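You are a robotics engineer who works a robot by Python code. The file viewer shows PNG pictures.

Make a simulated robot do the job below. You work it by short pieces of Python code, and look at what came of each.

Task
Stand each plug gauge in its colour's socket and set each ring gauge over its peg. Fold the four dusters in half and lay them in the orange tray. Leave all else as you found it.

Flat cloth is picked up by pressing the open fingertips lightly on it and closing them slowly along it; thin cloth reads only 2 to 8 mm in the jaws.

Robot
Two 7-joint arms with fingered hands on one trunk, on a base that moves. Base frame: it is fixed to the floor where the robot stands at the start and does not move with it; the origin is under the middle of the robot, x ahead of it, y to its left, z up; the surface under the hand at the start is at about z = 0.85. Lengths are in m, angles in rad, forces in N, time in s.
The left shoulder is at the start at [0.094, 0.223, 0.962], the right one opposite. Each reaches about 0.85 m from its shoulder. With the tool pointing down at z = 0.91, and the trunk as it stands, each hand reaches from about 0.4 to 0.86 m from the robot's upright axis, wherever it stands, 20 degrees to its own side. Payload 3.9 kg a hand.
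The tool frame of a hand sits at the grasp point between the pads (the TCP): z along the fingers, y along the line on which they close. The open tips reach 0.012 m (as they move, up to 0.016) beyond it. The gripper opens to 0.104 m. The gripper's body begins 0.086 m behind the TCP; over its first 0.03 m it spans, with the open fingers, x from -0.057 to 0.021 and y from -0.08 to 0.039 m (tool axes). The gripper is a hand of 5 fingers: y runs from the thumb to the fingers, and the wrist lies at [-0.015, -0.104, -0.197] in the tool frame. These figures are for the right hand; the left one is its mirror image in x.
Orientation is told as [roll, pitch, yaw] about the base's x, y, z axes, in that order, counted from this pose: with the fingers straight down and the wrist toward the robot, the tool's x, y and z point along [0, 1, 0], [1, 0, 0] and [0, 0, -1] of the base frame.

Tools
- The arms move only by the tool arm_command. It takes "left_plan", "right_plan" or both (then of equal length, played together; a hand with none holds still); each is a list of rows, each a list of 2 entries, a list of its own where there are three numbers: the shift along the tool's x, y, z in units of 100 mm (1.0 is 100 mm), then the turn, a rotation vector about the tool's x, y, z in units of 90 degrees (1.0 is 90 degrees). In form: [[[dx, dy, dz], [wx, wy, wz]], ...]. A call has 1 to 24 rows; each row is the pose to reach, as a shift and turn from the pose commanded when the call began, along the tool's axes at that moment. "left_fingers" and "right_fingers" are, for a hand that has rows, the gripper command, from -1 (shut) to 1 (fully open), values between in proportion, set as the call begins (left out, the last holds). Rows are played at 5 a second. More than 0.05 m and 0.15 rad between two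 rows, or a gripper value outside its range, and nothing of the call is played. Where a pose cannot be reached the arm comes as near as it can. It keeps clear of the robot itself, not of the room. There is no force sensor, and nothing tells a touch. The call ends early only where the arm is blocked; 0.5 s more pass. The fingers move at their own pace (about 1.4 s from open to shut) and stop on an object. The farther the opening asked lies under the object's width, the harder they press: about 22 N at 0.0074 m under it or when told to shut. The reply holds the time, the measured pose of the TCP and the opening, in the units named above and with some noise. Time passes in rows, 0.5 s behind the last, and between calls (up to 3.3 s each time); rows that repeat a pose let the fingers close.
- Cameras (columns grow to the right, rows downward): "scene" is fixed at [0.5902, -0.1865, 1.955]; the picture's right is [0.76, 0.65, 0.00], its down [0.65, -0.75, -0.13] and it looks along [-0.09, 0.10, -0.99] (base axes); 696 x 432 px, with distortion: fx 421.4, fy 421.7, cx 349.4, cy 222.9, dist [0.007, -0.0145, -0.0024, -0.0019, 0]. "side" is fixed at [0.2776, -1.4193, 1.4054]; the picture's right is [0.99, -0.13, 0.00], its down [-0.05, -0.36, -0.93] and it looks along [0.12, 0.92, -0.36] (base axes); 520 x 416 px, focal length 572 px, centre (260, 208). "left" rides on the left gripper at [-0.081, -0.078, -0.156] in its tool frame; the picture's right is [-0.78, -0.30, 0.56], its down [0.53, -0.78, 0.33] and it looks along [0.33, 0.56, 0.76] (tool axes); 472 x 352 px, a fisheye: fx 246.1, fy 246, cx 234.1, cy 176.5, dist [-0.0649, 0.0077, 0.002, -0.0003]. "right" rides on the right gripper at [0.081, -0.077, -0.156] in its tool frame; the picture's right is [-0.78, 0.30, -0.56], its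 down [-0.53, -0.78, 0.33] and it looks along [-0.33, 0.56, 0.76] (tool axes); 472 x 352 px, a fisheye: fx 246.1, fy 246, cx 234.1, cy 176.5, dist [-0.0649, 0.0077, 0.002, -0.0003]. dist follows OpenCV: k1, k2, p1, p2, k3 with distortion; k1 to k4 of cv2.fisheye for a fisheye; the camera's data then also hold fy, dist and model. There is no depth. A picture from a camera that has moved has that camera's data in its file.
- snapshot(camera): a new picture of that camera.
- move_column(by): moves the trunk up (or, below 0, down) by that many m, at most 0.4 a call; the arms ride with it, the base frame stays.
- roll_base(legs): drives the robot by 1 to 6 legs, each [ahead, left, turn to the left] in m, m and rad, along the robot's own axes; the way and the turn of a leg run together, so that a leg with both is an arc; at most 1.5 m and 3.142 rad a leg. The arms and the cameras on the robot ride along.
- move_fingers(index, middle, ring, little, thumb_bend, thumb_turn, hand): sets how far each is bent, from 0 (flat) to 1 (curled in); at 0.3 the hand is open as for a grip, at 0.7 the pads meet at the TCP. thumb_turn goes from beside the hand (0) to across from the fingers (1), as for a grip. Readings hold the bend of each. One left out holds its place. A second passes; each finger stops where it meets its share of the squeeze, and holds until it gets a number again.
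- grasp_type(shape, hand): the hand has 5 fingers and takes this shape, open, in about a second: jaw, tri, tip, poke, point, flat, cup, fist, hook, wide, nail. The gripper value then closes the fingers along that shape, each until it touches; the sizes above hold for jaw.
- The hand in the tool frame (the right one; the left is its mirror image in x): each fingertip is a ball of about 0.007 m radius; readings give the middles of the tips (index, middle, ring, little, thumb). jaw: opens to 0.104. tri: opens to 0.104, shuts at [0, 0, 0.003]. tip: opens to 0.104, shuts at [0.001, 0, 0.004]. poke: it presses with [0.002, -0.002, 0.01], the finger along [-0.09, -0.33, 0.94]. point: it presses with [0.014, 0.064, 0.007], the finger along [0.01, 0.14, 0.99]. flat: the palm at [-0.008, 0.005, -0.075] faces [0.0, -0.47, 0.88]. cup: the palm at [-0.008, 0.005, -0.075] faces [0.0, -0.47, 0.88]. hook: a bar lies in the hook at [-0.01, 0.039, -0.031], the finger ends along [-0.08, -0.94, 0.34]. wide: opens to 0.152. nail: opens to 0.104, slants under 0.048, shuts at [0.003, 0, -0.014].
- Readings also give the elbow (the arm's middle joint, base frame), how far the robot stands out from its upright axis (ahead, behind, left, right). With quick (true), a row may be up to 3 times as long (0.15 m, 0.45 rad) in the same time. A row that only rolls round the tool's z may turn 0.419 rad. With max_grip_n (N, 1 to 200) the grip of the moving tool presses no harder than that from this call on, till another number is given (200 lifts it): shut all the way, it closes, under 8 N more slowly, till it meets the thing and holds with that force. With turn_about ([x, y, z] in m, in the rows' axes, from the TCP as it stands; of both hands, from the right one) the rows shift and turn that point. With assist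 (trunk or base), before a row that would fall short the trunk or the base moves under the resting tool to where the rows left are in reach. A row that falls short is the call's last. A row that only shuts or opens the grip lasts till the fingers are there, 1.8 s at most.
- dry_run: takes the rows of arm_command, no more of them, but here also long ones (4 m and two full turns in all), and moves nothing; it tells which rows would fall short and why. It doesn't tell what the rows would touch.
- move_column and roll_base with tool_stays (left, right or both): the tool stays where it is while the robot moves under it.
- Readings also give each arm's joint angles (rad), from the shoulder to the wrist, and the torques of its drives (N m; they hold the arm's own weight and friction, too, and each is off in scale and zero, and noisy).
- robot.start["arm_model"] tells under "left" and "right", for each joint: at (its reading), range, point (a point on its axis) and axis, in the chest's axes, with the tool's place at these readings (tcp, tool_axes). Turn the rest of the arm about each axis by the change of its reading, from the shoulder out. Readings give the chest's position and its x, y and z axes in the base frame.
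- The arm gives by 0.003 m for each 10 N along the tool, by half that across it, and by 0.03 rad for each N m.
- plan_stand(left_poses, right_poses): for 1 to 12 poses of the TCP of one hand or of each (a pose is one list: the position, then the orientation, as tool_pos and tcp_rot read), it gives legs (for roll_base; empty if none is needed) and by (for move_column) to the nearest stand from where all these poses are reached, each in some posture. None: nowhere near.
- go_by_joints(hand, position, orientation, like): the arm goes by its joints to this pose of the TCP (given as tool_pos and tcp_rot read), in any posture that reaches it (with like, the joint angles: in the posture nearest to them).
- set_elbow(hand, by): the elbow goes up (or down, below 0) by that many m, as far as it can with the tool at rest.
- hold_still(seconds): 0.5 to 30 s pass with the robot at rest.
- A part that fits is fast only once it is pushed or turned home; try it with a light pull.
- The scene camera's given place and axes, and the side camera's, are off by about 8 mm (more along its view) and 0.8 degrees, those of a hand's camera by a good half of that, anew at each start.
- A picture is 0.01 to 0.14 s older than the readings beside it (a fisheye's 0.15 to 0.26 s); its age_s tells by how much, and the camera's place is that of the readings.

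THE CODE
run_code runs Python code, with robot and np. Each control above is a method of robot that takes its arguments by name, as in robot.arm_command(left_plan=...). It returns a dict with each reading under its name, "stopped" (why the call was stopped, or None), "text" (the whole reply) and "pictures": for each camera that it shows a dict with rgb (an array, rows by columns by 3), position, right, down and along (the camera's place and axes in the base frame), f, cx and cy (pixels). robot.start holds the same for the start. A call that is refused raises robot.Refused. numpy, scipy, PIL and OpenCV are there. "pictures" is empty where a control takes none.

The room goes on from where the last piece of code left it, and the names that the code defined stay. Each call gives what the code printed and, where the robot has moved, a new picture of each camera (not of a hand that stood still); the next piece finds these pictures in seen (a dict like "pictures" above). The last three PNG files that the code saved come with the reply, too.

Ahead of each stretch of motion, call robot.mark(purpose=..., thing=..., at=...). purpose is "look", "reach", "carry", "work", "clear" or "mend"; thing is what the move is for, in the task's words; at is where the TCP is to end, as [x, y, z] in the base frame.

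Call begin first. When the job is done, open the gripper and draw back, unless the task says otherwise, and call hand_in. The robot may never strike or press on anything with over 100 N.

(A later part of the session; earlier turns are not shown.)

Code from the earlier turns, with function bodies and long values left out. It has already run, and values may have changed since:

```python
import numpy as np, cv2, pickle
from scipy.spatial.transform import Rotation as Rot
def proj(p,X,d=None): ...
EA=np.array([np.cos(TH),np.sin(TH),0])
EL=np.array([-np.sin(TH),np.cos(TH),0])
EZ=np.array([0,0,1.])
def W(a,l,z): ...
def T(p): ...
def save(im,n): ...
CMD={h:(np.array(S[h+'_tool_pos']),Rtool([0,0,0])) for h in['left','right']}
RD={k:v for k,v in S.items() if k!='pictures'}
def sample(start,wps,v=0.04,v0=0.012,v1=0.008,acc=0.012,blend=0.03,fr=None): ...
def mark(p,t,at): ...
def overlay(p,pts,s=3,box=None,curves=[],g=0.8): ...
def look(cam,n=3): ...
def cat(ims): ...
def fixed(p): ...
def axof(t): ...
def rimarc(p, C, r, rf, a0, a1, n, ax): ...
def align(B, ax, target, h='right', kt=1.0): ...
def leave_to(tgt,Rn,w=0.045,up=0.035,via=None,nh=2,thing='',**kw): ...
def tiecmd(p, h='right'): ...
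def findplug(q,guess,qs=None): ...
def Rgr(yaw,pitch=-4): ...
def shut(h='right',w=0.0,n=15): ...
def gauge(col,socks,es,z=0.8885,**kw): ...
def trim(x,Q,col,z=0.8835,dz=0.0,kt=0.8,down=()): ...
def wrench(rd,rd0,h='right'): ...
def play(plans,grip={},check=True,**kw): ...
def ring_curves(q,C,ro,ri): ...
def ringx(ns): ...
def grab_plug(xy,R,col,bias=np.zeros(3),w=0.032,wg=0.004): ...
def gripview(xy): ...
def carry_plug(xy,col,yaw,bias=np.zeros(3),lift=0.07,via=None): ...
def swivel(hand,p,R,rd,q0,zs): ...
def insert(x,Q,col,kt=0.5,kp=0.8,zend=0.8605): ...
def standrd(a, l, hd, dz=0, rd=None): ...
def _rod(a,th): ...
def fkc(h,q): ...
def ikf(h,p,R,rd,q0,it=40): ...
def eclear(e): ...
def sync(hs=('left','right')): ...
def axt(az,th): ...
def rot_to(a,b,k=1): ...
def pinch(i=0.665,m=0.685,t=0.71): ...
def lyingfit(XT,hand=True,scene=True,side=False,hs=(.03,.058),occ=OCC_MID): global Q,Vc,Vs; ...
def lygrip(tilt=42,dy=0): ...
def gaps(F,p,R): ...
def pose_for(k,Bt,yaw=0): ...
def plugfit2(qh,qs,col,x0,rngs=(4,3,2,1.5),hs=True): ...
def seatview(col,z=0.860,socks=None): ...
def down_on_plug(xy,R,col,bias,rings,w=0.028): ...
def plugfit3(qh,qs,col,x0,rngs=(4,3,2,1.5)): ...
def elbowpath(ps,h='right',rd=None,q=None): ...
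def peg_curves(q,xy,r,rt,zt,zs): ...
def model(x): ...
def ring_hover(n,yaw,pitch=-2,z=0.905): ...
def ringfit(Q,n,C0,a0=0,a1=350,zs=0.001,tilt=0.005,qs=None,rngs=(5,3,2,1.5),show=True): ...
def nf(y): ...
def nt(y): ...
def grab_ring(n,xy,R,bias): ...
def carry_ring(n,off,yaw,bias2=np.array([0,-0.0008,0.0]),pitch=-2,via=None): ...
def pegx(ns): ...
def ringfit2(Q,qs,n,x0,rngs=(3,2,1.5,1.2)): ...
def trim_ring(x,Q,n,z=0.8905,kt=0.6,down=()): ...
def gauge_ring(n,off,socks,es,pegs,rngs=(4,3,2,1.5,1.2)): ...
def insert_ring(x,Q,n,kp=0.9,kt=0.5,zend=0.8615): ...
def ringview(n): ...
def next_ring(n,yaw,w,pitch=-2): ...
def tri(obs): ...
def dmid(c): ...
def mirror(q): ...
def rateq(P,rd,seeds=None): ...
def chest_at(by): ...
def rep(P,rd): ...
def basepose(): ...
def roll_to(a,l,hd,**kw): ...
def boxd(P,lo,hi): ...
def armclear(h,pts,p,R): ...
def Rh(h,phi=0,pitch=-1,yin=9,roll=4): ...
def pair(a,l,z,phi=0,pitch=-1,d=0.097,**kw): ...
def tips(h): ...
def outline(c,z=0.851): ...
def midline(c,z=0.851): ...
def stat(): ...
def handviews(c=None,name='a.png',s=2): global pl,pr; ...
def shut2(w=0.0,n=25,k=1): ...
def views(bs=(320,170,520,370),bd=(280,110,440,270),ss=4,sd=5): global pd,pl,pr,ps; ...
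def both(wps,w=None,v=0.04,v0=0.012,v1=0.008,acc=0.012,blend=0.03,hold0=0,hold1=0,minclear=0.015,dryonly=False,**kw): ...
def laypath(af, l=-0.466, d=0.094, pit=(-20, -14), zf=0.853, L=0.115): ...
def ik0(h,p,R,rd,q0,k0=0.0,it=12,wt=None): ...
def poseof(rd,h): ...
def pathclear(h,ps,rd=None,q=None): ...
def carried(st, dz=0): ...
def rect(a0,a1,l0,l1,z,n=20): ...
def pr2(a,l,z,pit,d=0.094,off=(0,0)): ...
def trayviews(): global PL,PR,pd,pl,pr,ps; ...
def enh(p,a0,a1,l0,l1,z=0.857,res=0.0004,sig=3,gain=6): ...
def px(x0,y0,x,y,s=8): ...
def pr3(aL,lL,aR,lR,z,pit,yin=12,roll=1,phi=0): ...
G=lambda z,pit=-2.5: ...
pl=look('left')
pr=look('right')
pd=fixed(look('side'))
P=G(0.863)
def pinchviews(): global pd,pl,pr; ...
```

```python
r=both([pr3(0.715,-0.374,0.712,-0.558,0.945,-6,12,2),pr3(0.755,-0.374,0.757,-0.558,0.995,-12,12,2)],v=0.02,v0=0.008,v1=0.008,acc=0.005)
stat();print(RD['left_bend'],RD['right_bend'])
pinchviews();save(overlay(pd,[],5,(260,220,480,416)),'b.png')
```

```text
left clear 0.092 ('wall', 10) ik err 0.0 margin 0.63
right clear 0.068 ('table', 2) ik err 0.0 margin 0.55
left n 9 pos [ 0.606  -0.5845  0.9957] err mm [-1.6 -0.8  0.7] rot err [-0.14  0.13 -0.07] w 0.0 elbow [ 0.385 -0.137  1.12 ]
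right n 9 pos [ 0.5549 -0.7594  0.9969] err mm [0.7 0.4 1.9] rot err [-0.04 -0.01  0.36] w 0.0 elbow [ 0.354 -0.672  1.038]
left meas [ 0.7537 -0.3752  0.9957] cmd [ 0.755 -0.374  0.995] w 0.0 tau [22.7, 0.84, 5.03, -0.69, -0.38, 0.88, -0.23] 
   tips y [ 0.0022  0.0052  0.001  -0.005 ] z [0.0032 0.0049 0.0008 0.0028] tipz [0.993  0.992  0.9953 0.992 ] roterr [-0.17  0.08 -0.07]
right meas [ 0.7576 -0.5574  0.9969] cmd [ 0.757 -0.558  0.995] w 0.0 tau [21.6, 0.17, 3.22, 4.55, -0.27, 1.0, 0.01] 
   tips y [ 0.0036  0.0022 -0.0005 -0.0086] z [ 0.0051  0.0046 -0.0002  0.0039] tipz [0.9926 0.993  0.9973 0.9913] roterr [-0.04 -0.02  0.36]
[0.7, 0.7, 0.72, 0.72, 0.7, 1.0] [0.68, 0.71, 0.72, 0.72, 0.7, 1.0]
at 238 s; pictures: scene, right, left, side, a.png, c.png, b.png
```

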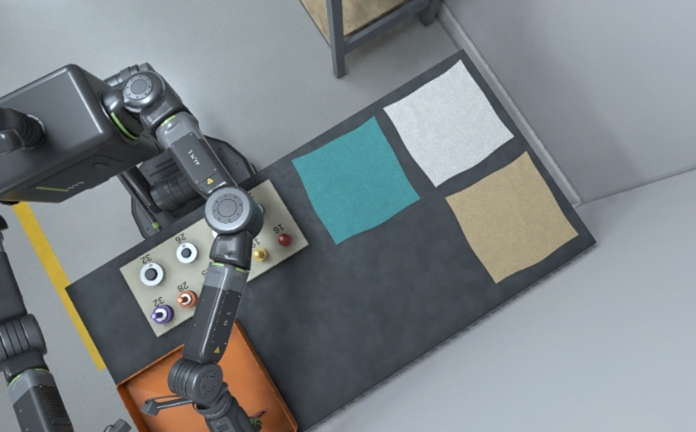

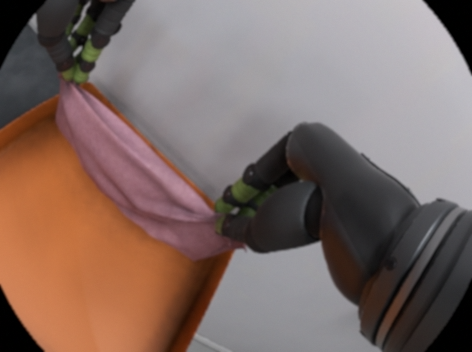

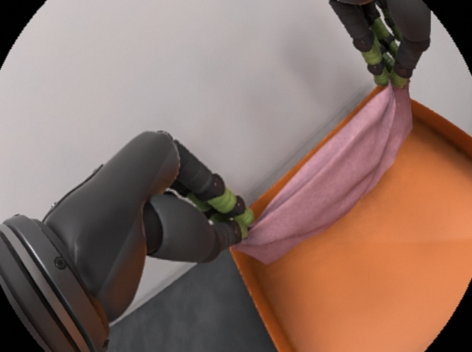

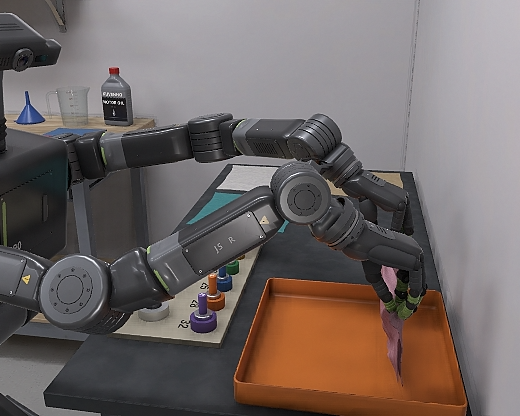

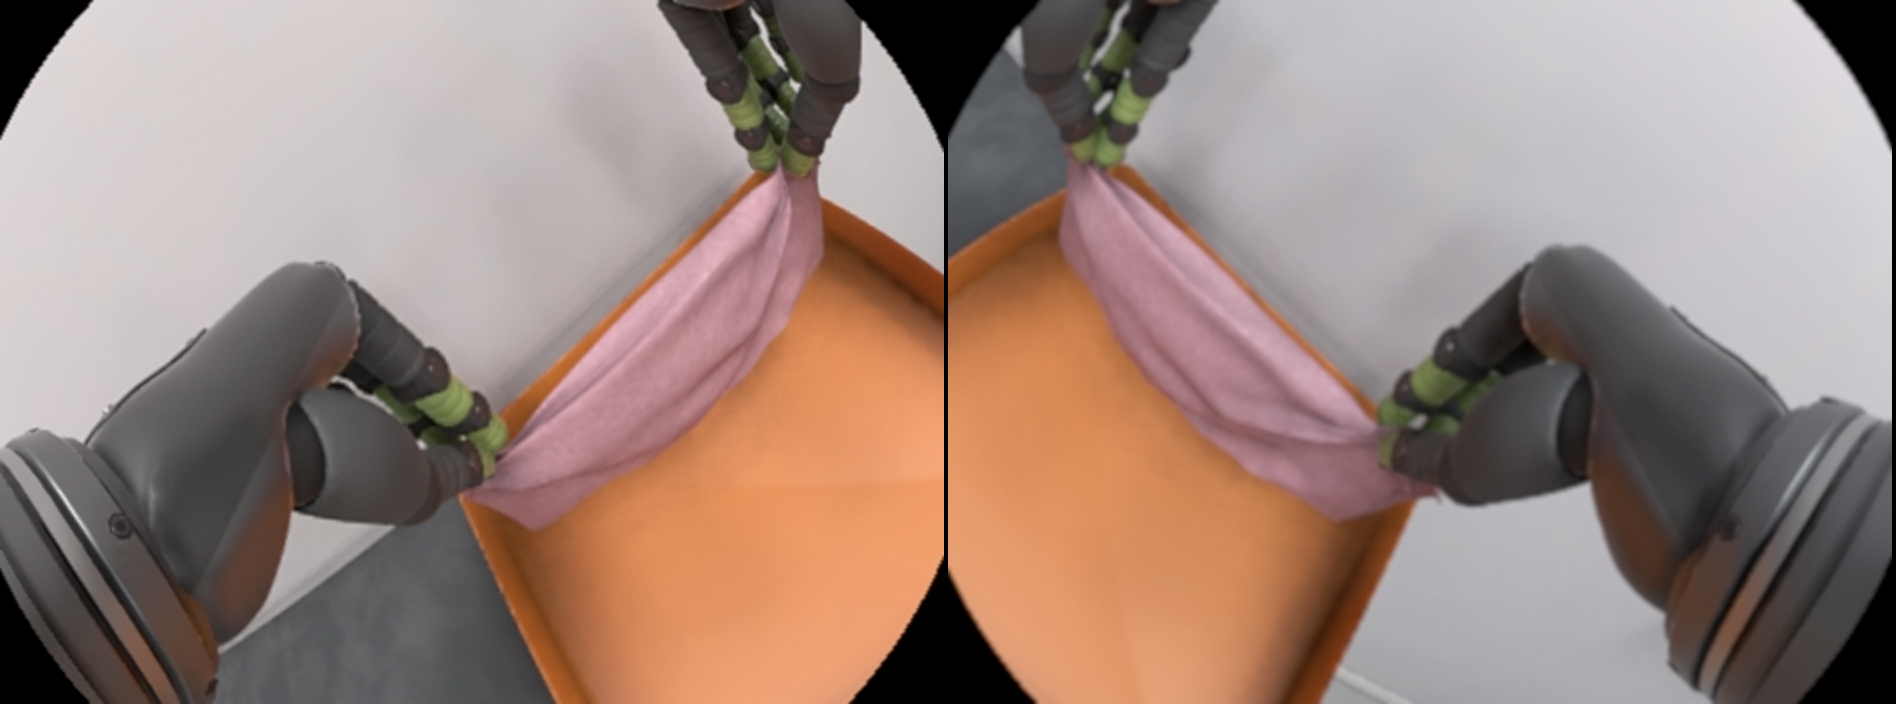

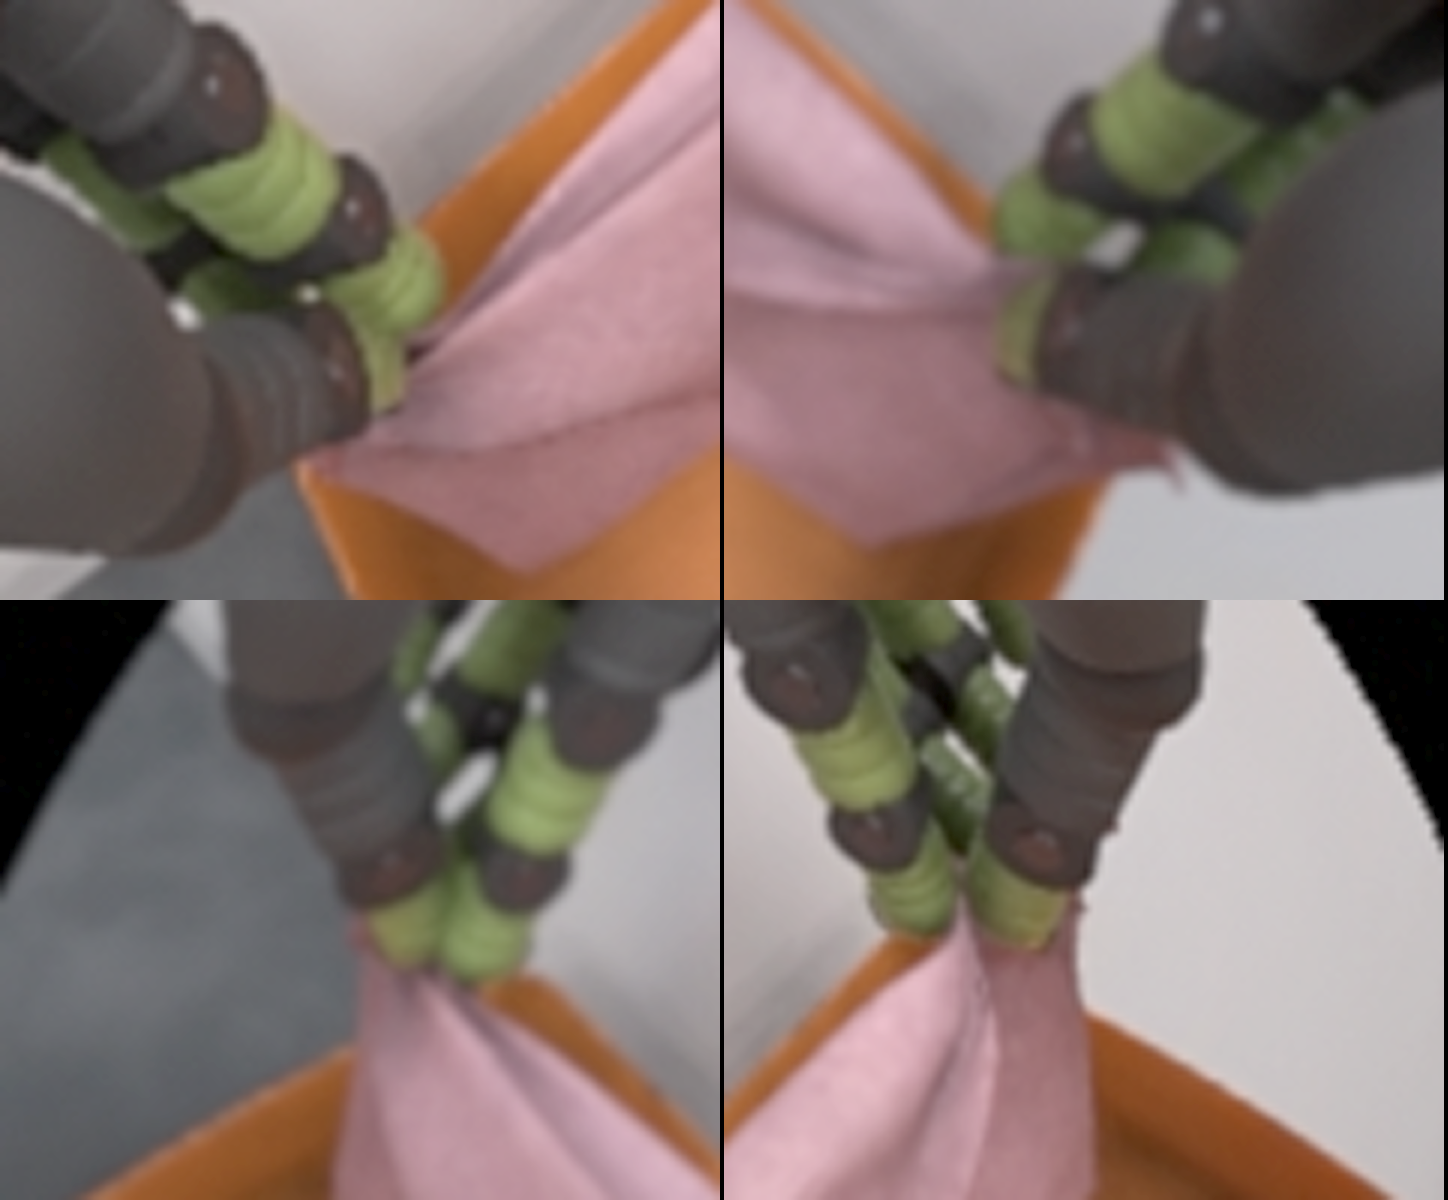

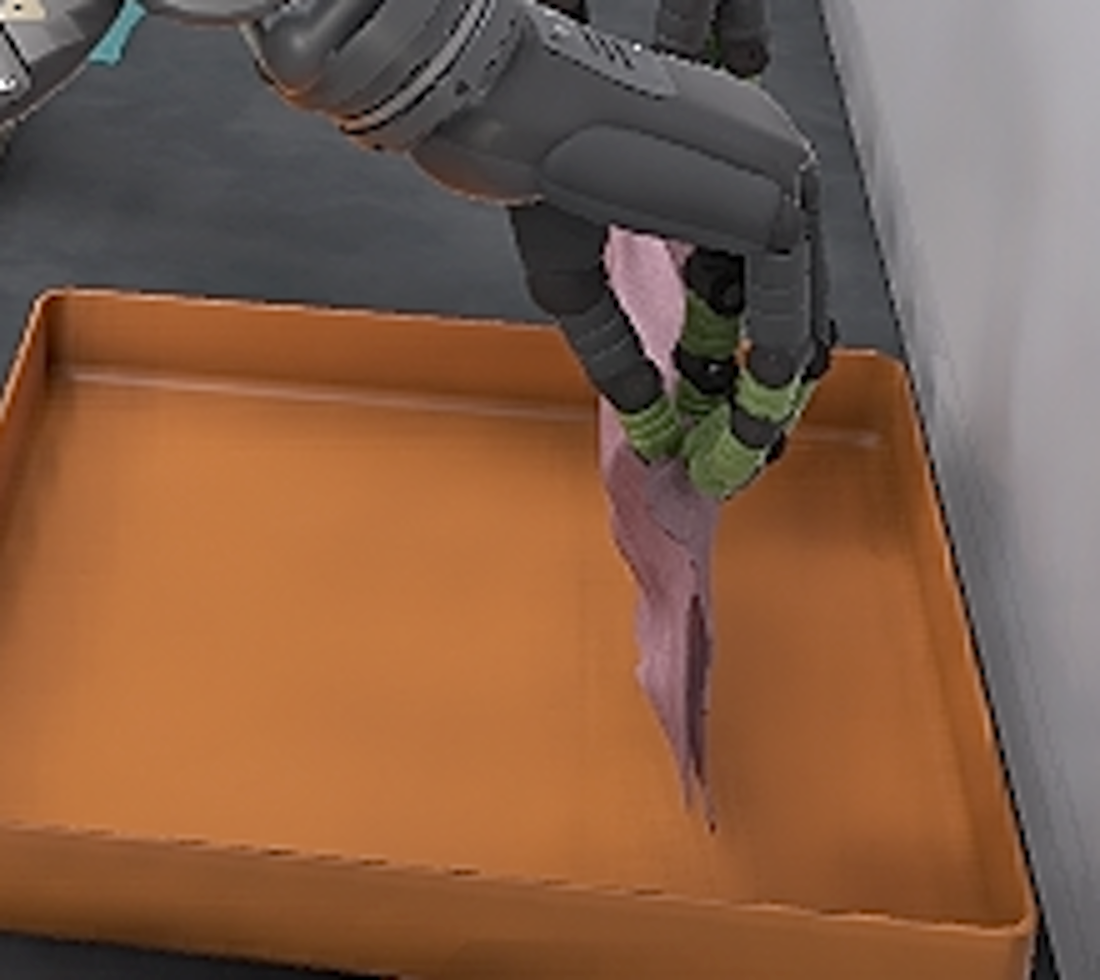

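```python
pl=look('left',6);pr=look('right',6);PL=tiecmd(pl,'left');PR=tiecmd(pr,'right')
def frontview(p,a,l0,l1,z0,z1,res=0.0004):
    zz=np.arange(z1,z0,-res);ll=np.arange(l1,l0,-res);Z,L=np.meshgrid(zz,ll,indexing='ij')
    X=a*EA+L.reshape(-1,1)*EL+Z.reshape(-1,1)*EZ;uv=proj(p,X).astype(np.float32).reshape(Z.shape+(2,));im=cv2.remap(p['rgb'],uv[...,0],uv[...,1],cv2.INTER_CUBIC).copy()
    for z in np.arange(np.ceil(z0/.02)*.02,z1,.02): y=int((z1-z)/res);cv2.line(im,(0,y),(12,y),(255,255,0),1);cv2.putText(im,'%.2f'%z,(14,y+4),0,.4,(255,255,0),1)
    return im
save(cat([overlay(pl,[],4,(220,60,440,280),g=1.1),overlay(pr,[],4,(40,60,260,280),g=1.1)]),'a.png')
save(cat([frontview(p,0.752,-0.62,-0.31,0.83,1.01) for p in(PL,PR)]),'b.png')
print('near flap left',T(tri([(PL,(268,264.5)),(PR,(55,121))])).round(3),'right',T(tri([(PL,(411.5,128)),(PR,(193.5,260))])).round(3),T(tri([(PL,(411.5,128)),(PR,(193.5,260)),(pd,(260+688/5-.4,220+815/5-.4))])).round(3))
```

```text
near flap left [ 0.769 -0.342  0.882] right [ 0.768 -0.589  0.879] [ 0.766 -0.587  0.884]
at 238 s; pictures: a.png, b.png
```

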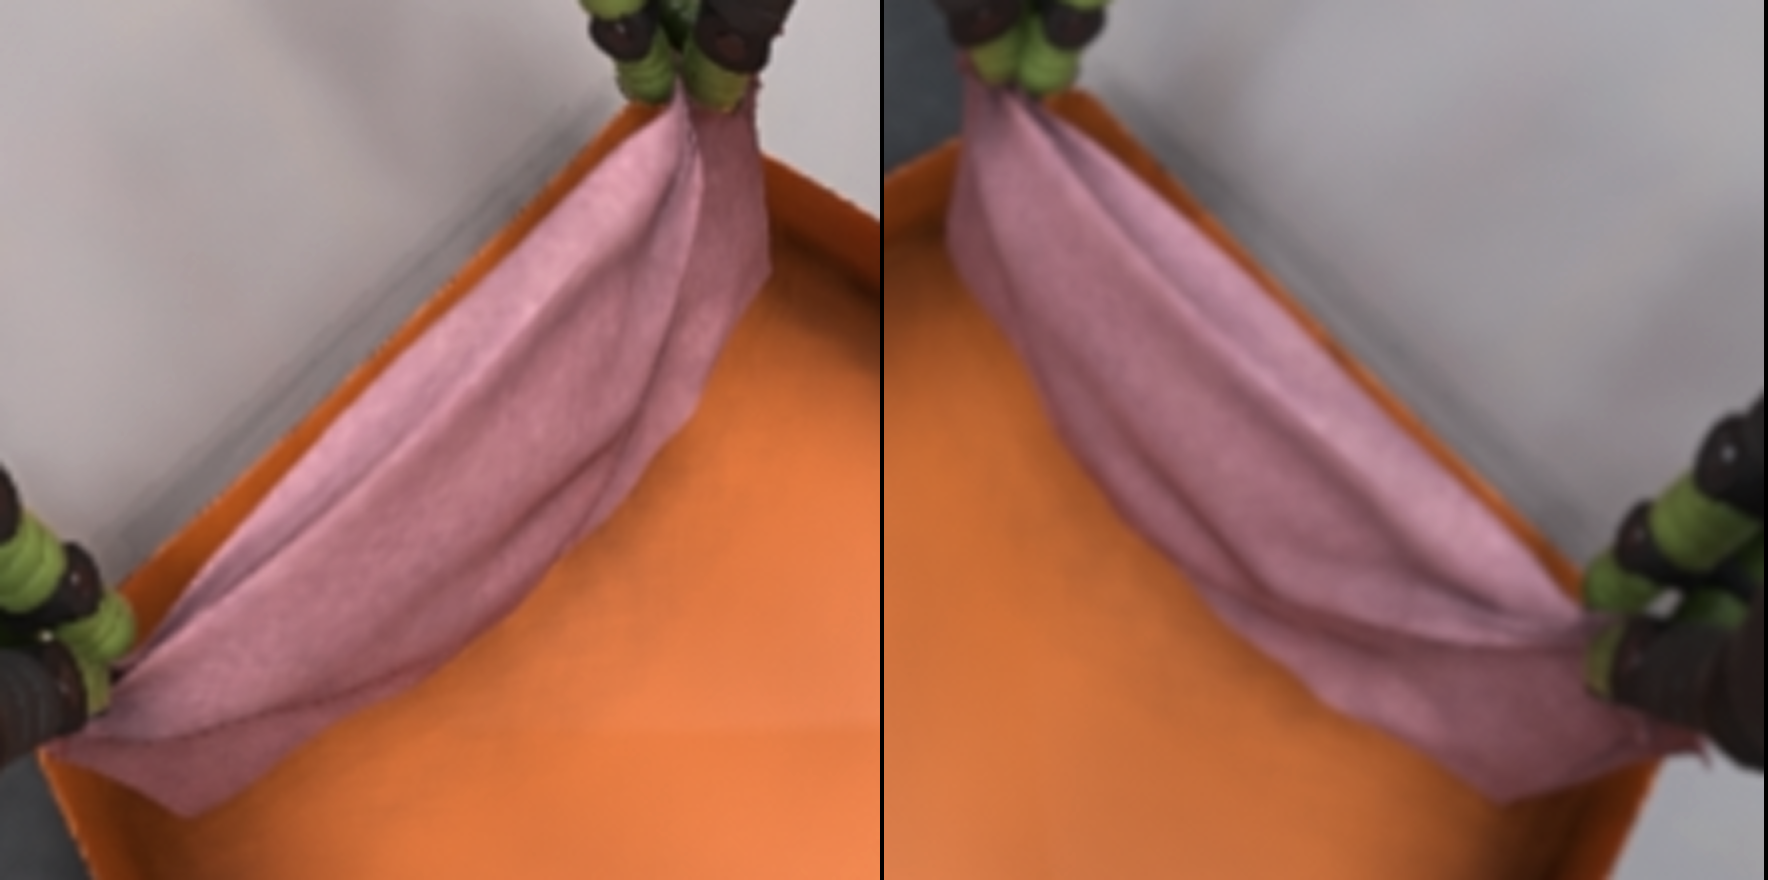

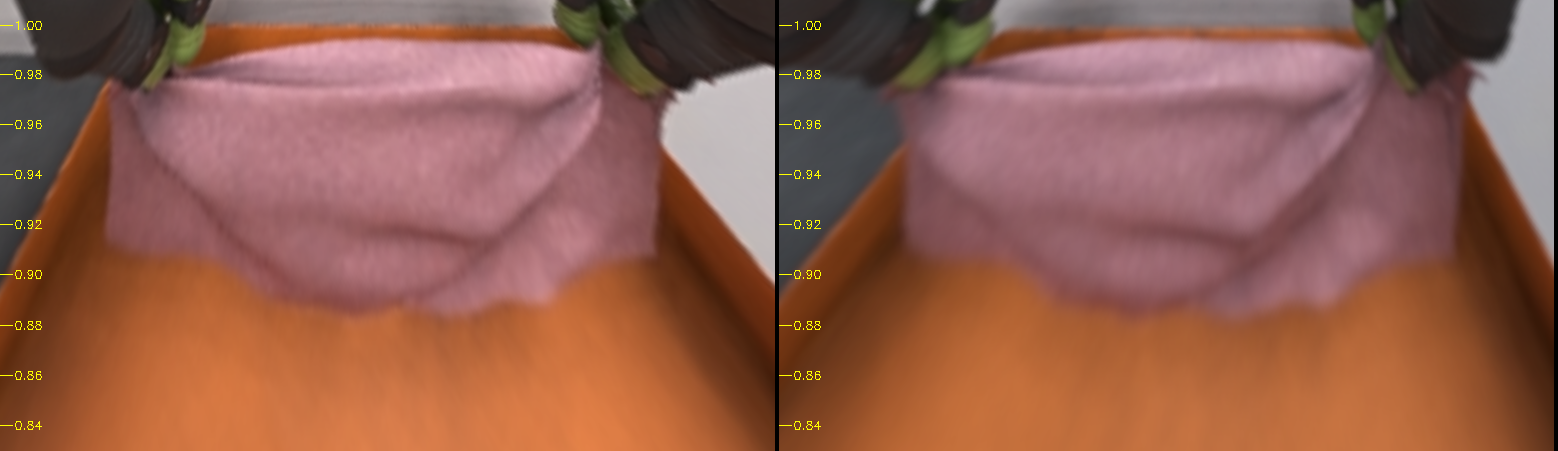

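```python
Q=lambda a,z,pit,d=0.092,lc=-0.466,off=0.002:pr3(a,lc+d,a+off,lc-d,z,pit,12,2)
LP=[Q(0.745,0.972,-12),Q(0.69,0.948,-10),Q(0.632,0.895,-8),Q(0.595,0.875,-8)]
mark('carry','pink duster',LP[-1]['right'][0])
r=both(LP,v=0.018,v0=0.008,v1=0.006,acc=0.005,blend=0.02)
stat();print([T(np.array(RD[h+'_elbow'])).round(3) for h in('left','right')])
trayviews()
```

```text
left clear 0.057 ('board', 9) ik err 0.0 margin 0.64
right clear 0.065 ('table', 2) ik err 0.0 margin 0.54
left n 14 pos [ 0.4555 -0.5357  0.8756] err mm [ 0.5 -0.1  0.6] rot err [-0.03 -0.01  0.16] w 0.0 elbow [ 0.368 -0.046  1.076]
right n 14 pos [ 0.401  -0.7135  0.8765] err mm [-0.6 -1.8  1.5] rot err [-0.01 -0.26 -0.06] w 0.0 elbow [ 0.273 -0.767  0.897]
left meas [ 0.5955 -0.3739  0.8756] cmd [ 0.595 -0.374  0.875] w 0.0 tau [18.2, 0.75, 5.82, -1.48, -0.52, 0.19, -0.33] 
   tips y [ 0.0022  0.0052  0.001  -0.005 ] z [0.0032 0.0049 0.0008 0.0028] tipz [0.8728 0.8714 0.8748 0.8721] roterr [-0.02 -0.02  0.16]
right meas [ 0.597  -0.5599  0.8765] cmd [ 0.597 -0.558  0.875] w 0.0 tau [16.81, 1.72, 4.78, 3.35, -0.65, 0.56, -0.03] 
   tips y [ 0.0036  0.0022 -0.0005 -0.0086] z [ 0.0051  0.0046 -0.0002  0.0039] tipz [0.872  0.8722 0.8765 0.8714] roterr [ 0.07 -0.25 -0.06]
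[array([ 0.368, -0.046,  1.076]), array([ 0.273, -0.767,  0.897])]
at 242 s; pictures: scene, right, left, side, a.png, b.png, c.png
```

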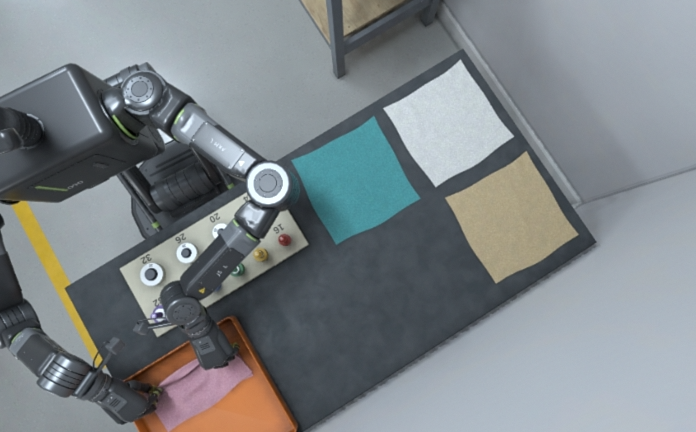

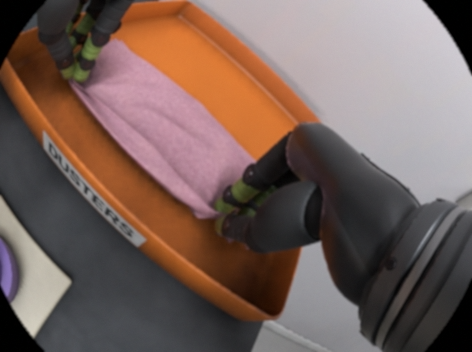

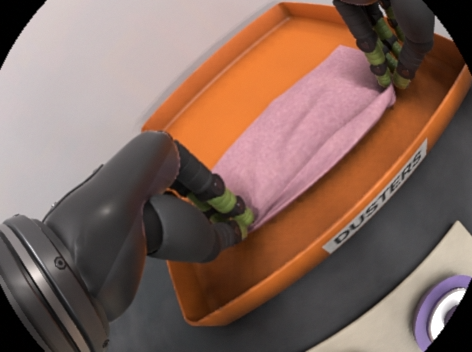

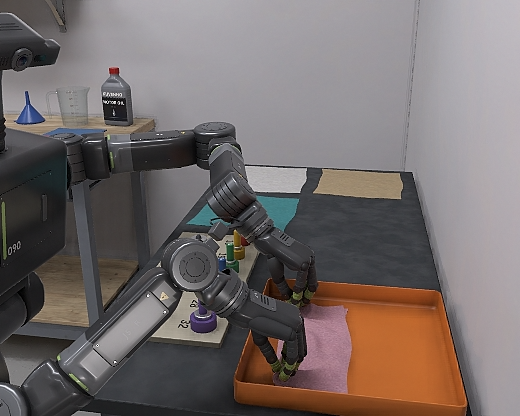

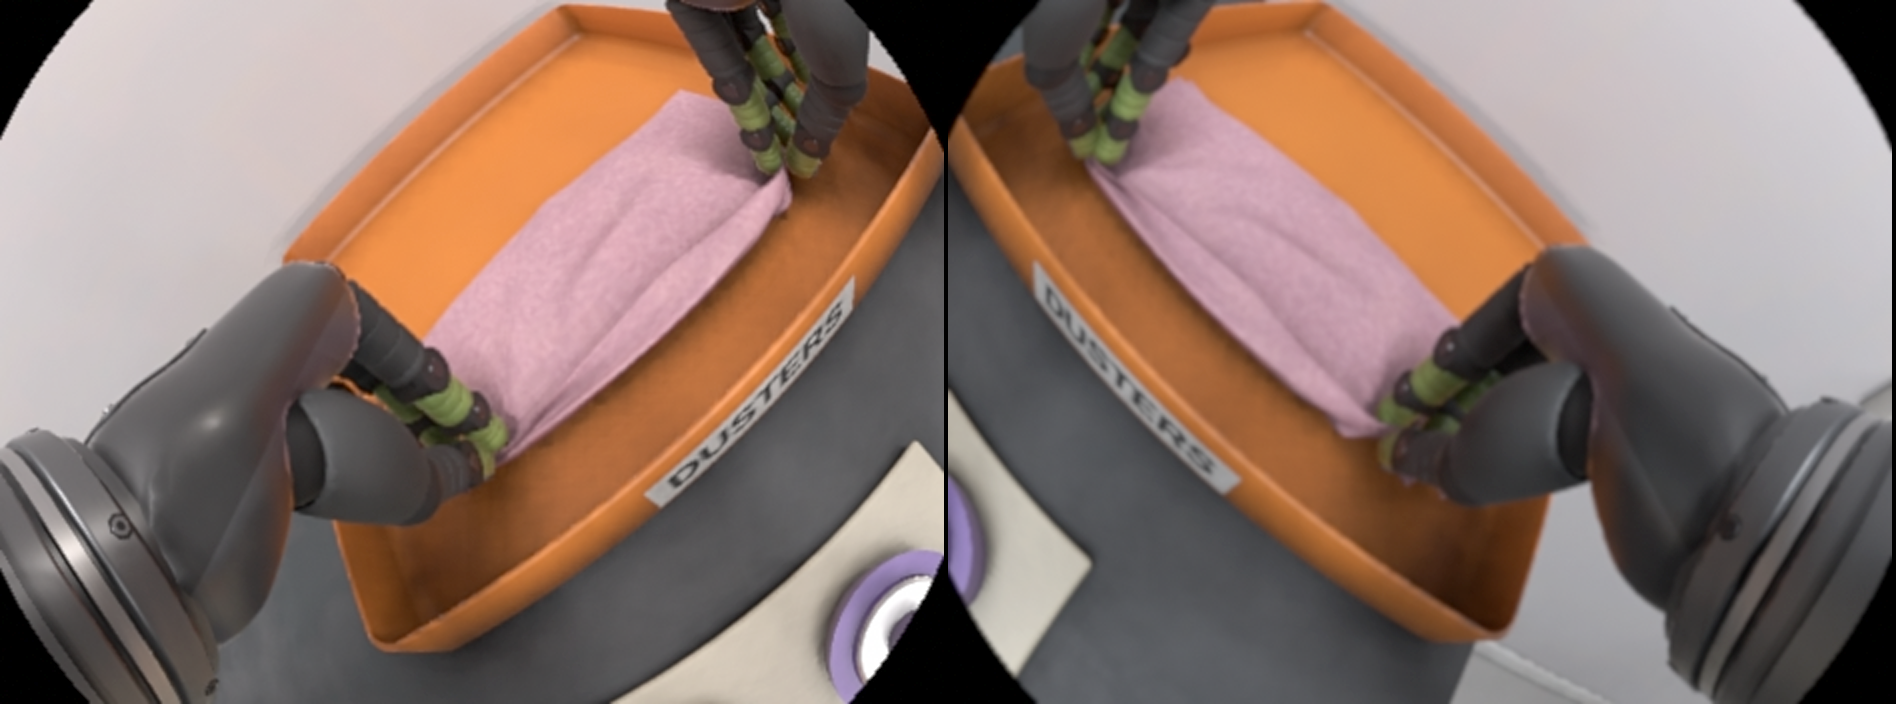

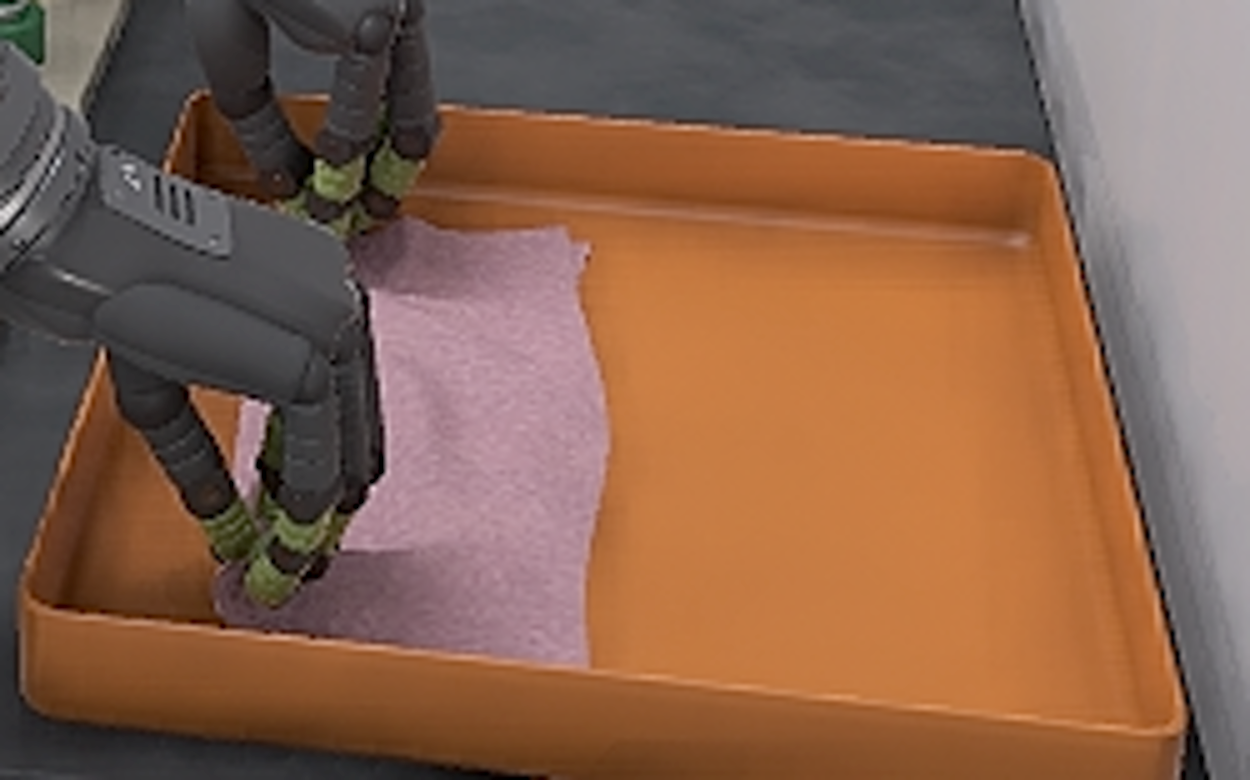

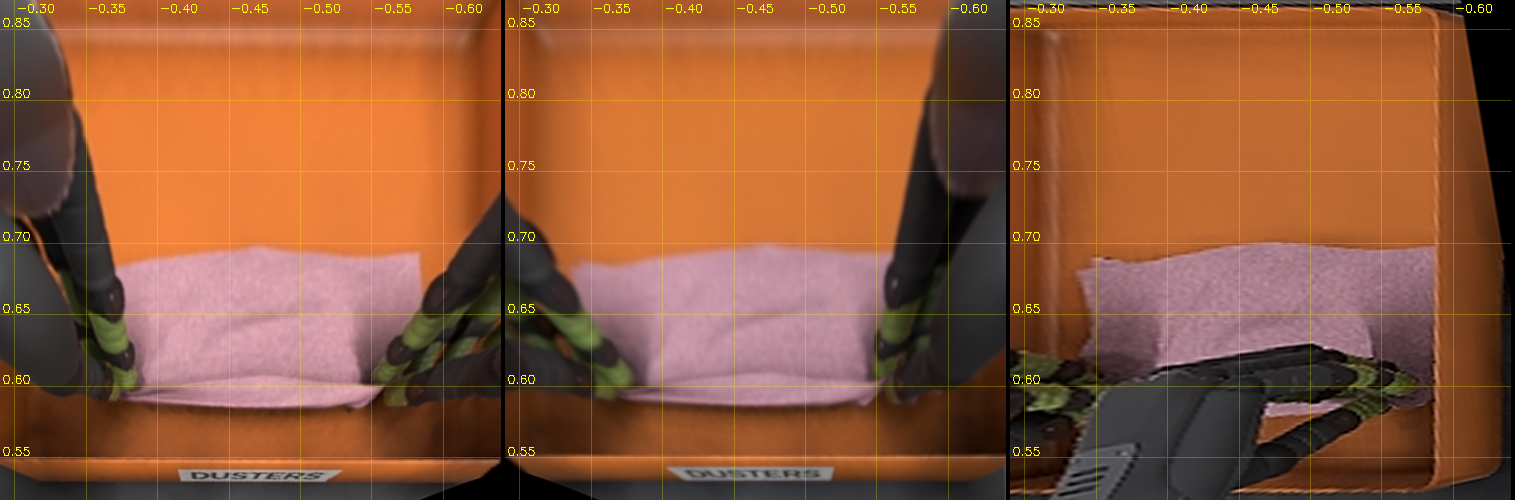

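```python
def simpath(S0,q0,rd,WP):
    out={};qs={}
    for h in('left','right'):
        c=pathclear(h,sample(S0[h],[x[h] for x in WP]),rd,q0[h]);qs[h]=c[3];pts=ik0(h,*WP[-1][h],rd,c[3])[4]
        print('  ',h,'c%.3f %s %d e%.3f m%.2f'%(*c[0],c[1],c[2]),c[3].round(2),'elbow',T(pts[3]).round(3))
    return qs
def moved(S0,st0,st1):
    Rz=Rot.from_euler('z',st1[2]-st0[2],degrees=True).as_matrix();return {h:(Rz@(S0[h][0]-W(st0[0],st0[1],0))+W(st1[0],st1[1],0),Rz@S0[h][1]) for h in S0}
def rdat(st,rd=None):
    rd=rd or RD;x,y,h0=rd['robot x, y, heading'];Rz=Rot.from_euler('z',np.radians(st[2])-h0).as_matrix()
    return {'chest position':Rz@(np.array(rd['chest position'])-[x,y,0])+W(st[0],st[1],0),'chest axes':np.array(rd['chest axes'])@Rz.T}
def rollclear(S0,q,st0,st1):
    for h in S0:
        best=(9,)
        for f in np.linspace(0,1,15):
            st=np.array(st0)+f*(np.array(st1)-st0);P=moved(S0,st0,st)[h];pts=ik0(h,*P,rdat(st),q[h])[4];best=min(best,armclear(h,pts,*P))
        print('   roll',h,best)
def pn(a,l,z,phi=0,pit=-1,d=0.1): return pair(a,l,z,phi,pit,d,yin=11,roll=1)
st0=basepose();q0={h:np.array(RD[h+'_joint angles']) for h in CMD};print(q0)
a,l,phi=dmid('teal')
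for st1,back in(((-0.06,0.134,-20.3),0.50),((-0.10,0.134,-20.3),0.53)):
    H=pn(back,-0.44,1.0,-3)
    print(st1);q1=simpath(CMD,q0,RD,[Q(0.598,0.92,-6),Q(0.58,0.985,-3),H]);rollclear(H,q1,st0,st1)
    q2=simpath(moved(H,st0,st1),q1,rdat(st1),[pn(a,l,0.92,phi),pn(a,l,0.86,phi)])
    q3=simpath(pn(a,l,0.86,phi),q2,rdat(st1),[pn(a+0.01,l,0.97,phi),pn(0.5,l-0.02,1.04,phi),pn(0.66,l-0.04,1.04,0,-8)])
```

```text
{'left': array([ 1.761,  0.525, -1.648,  1.754,  0.859, -1.189,  1.265]), 'right': array([ 1.073,  0.454, -0.653,  1.74 ,  0.616, -1.459,  0.452])}
(-0.06, 0.134, -20.3)
   left c0.066 plugs 9 e0.000 m0.55 [ 2.01  0.65 -1.49  1.96  1.28 -1.44  1.17] elbow [ 0.34  -0.005  1.144]
   right c0.074 table 2 e0.001 m0.00 [ 1.33  0.41 -0.6   1.97  0.83 -2.01  0.72] elbow [ 0.314 -0.756  0.966]
   roll right (np.float64(0.008), 'board', 2)
   roll left (np.float64(0.129), 'plugs', 10)
   left c0.060 table 10 e0.000 m0.27 [ 1.76  0.85 -1.65  2.24  0.92 -1.29  1.31] elbow [0.246 0.574 1.072]
   right c-0.024 table 2 e0.000 m0.00 [ 1.    0.45 -0.81  2.19  0.57 -1.85  0.89] elbow [ 0.213 -0.232  0.879]
   left c0.072 table 10 e0.000 m0.28 [ 1.97  0.33 -1.5   1.04  1.26 -1.17  0.63] elbow [0.314 0.425 1.145]
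   right c-0.024 table 2 e0.003 m0.00 [ 1.66  0.19 -0.75  0.97  0.75 -1.42  0.27] elbow [ 0.304 -0.157  1.06 ]
(-0.1, 0.134, -20.3)
   left c0.065 plugs 9 e0.000 m0.60 [ 1.99  0.63 -1.5   1.85  1.27 -1.4   1.09] elbow [ 0.345 -0.013  1.141]
   right c0.074 table 2 e0.000 m0.05 [ 1.34  0.38 -0.6   1.86  0.79 -1.95  0.65] elbow [ 0.319 -0.746  0.969]
   roll right (np.float64(0.011), 'board', 2)
   roll left (np.float64(0.132), 'plugs', 10)
   left c0.060 table 10 e0.000 m0.42 [ 1.75  0.81 -1.64  2.09  0.95 -1.23  1.22] elbow [0.213 0.566 1.071]
   right c0.003 table 2 e0.000 m0.06 [ 1.03  0.41 -0.78  2.05  0.55 -1.78  0.8 ] elbow [ 0.182 -0.221  0.881]
   left c0.072 table 10 e0.000 m0.42 [ 1.95  0.19 -1.49  0.72  1.31 -1.11  0.43] elbow [0.281 0.379 1.143]
   right c0.002 table 2 e0.000 m0.03 [ 1.75  0.05 -0.67  0.59  0.69 -1.28  0.1 ] elbow [ 0.269 -0.113  1.093]
at 242 s; pictures: none, as the robot has not moved
```

```python
for st1,back in(((-0.07,0.134,-20.3),0.51),((-0.10,0.134,-20.3),0.53)):
  for ez in(1.08,1.12):
    H=pn(back,-0.44,1.0,-3)
    print(st1,ez);q1=simpath(CMD,q0,RD,[Q(0.598,0.92,-6),Q(0.58,0.985,-3),H])
    q1['right']=swivel('right',*H['right'],RD,q1['right'],[ez])[0][2];rollclear(H,q1,st0,st1)
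    q2=simpath(moved(H,st0,st1),q1,rdat(st1),[pn(a,l,0.92,phi),pn(a,l,0.86,phi)])
    q3=simpath(pn(a,l,0.86,phi),q2,rdat(st1),[pn(a+0.01,l,0.97,phi),pn(0.5,l-0.02,1.04,phi),pn(0.63,l-0.04,1.04,0,-8)])
```

```text
(-0.07, 0.134, -20.3) 1.08
   left c0.066 plugs 9 e0.000 m0.58 [ 2.    0.65 -1.49  1.93  1.28 -1.43  1.14] elbow [ 0.341 -0.008  1.143]
   right c0.074 table 2 e0.000 m0.01 [ 1.33  0.39 -0.59  1.94  0.81 -2.    0.69] elbow [ 0.316 -0.75   0.965]
   roll right (np.float64(0.126), 'board', 2)
   roll left (np.float64(0.13), 'plugs', 10)
   left c0.060 table 10 e0.000 m0.31 [ 1.75  0.84 -1.65  2.2   0.93 -1.27  1.29] elbow [0.238 0.572 1.072]
   right c0.052 board 10 e0.000 m0.36 [ 1.5   0.66 -1.36  2.16  0.84 -1.5   1.25] elbow [ 0.228 -0.291  1.012]
   left c0.072 table 10 e0.000 m0.31 [ 1.98  0.38 -1.51  1.17  1.24 -1.2   0.7 ] elbow [0.299 0.442 1.147]
   right c0.060 board 10 e0.000 m0.36 [ 1.82  0.37 -1.2   1.11  1.1  -1.28  0.48] elbow [ 0.278 -0.207  1.104]
(-0.07, 0.134, -20.3) 1.12
   left c0.066 plugs 9 e0.000 m0.58 [ 2.    0.65 -1.49  1.93  1.28 -1.43  1.14] elbow [ 0.341 -0.008  1.143]
   right c0.074 table 2 e0.000 m0.01 [ 1.33  0.39 -0.59  1.94  0.81 -2.    0.69] elbow [ 0.316 -0.75   0.965]
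   roll right (np.float64(0.127), 'plugs', 10)
   roll left (np.float64(0.13), 'plugs', 10)
   left c0.060 table 10 e0.000 m0.31 [ 1.75  0.84 -1.65  2.2   0.93 -1.27  1.29] elbow [0.238 0.572 1.072]
   right c0.052 board 10 e0.000 m0.36 [ 1.69  0.68 -1.57  2.16  0.9  -1.38  1.36] elbow [ 0.231 -0.295  1.058]
   left c0.072 table 10 e0.000 m0.31 [ 1.98  0.38 -1.51  1.17  1.24 -1.2   0.7 ] elbow [0.299 0.442 1.147]
   right c0.060 board 10 e0.000 m0.36 [ 1.91  0.39 -1.39  1.11  1.24 -1.19  0.52] elbow [ 0.271 -0.213  1.129]
(-0.1, 0.134, -20.3) 1.08
   left c0.065 plugs 9 e0.000 m0.60 [ 1.99  0.63 -1.5   1.85  1.27 -1.4   1.09] elbow [ 0.345 -0.013  1.141]
   right c0.074 table 2 e0.000 m0.05 [ 1.34  0.38 -0.6   1.86  0.79 -1.95  0.65] elbow [ 0.319 -0.746  0.969]
   roll right (np.float64(0.127), 'plugs', 10)
   roll left (np.float64(0.132), 'plugs', 10)
   left c0.060 table 10 e0.000 m0.42 [ 1.75  0.81 -1.64  2.09  0.95 -1.23  1.22] elbow [0.213 0.566 1.071]
   right c0.052 board 10 e0.000 m0.46 [ 1.51  0.64 -1.36  2.05  0.85 -1.45  1.19] elbow [ 0.203 -0.285  1.012]
   left c0.072 table 10 e0.000 m0.42 [ 1.97  0.3  -1.5   0.97  1.27 -1.15  0.58] elbow [0.276 0.416 1.145]
   right c0.060 board 10 e0.000 m0.43 [ 1.84  0.27 -1.2   0.9   1.12 -1.22  0.36] elbow [ 0.256 -0.178  1.111]
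(-0.1, 0.134, -20.3) 1.12
   left c0.065 plugs 9 e0.000 m0.60 [ 1.99  0.63 -1.5   1.85  1.27 -1.4   1.09] elbow [ 0.345 -0.013  1.141]
   right c0.074 table 2 e0.000 m0.05 [ 1.34  0.38 -0.6   1.86  0.79 -1.95  0.65] elbow [ 0.319 -0.746  0.969]
   roll right (np.float64(0.127), 'plugs', 10)
   roll left (np.float64(0.132), 'plugs', 10)
   left c0.060 table 10 e0.000 m0.42 [ 1.75  0.81 -1.64  2.09  0.95 -1.23  1.22] elbow [0.213 0.566 1.071]
   right c0.052 board 10 e0.000 m0.47 [ 1.69  0.65 -1.57  2.05  0.91 -1.33  1.29] elbow [ 0.205 -0.289  1.058]
   left c0.072 table 10 e0.000 m0.42 [ 1.97  0.3  -1.5   0.97  1.27 -1.15  0.58] elbow [0.276 0.416 1.145]
   right c0.060 board 10 e0.000 m0.47 [ 1.91  0.29 -1.39  0.9   1.27 -1.15  0.4 ] elbow [ 0.251 -0.183  1.131]
at 242 s; pictures: none, as the robot has not moved
```

```python
H=pn(0.545,-0.44,1.0,-3)
mark('clear','pink duster',H['right'][0])
r=both([Q(0.597,0.92,-6),Q(0.59,0.985,-3),H],w=0.04,hold0=2,v=0.03,v0=0.006,acc=0.008,v1=0.012)
stat();trayviews()
```

```text
left clear 0.057 ('board', 9) ik err 0.0 margin 0.62
right clear 0.073 ('table', 2) ik err 0.0 margin 0.09
left n 11 pos [ 0.4237 -0.49    0.9995] err mm [ 1.2 -0.1 -0.5] rot err [ 0.03 -0.08 -0.18] w 0.0395 elbow [ 0.346 -0.018  1.142]
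right n 11 pos [ 0.3531 -0.6782  1.0009] err mm [ 0.7 -1.   0.9] rot err [ 0.1  -0.07  0.1 ] w 0.0408 elbow [ 0.317 -0.759  0.987]
left meas [ 0.5514 -0.3399  0.9995] cmd [ 0.5502 -0.3401  1.    ] w 0.0395 tau [18.01, -0.24, 6.67, -1.94, -0.35, 0.42, -0.28] 
   tips y [ 0.0267  0.027   0.0273 -0.0272] z [ 0.0042  0.0047 -0.0001  0.0025] tipz [0.9959 0.9951 0.9997 0.9965] roterr [ 0.05 -0.06 -0.18]
right meas [ 0.5407 -0.5406  1.0009] cmd [ 0.5398 -0.5399  1.    ] w 0.0408 tau [16.45, 0.28, 5.49, 1.12, -0.38, 0.64, 0.0] 
   tips y [ 0.0266  0.0269  0.0269 -0.0276] z [0.0045 0.0036 0.0005 0.0029] tipz [0.997  0.9976 1.0004 0.9975] roterr [ 0.11 -0.03  0.1 ]
at 245 s; pictures: scene, right, left, side, a.png, b.png, c.png
```

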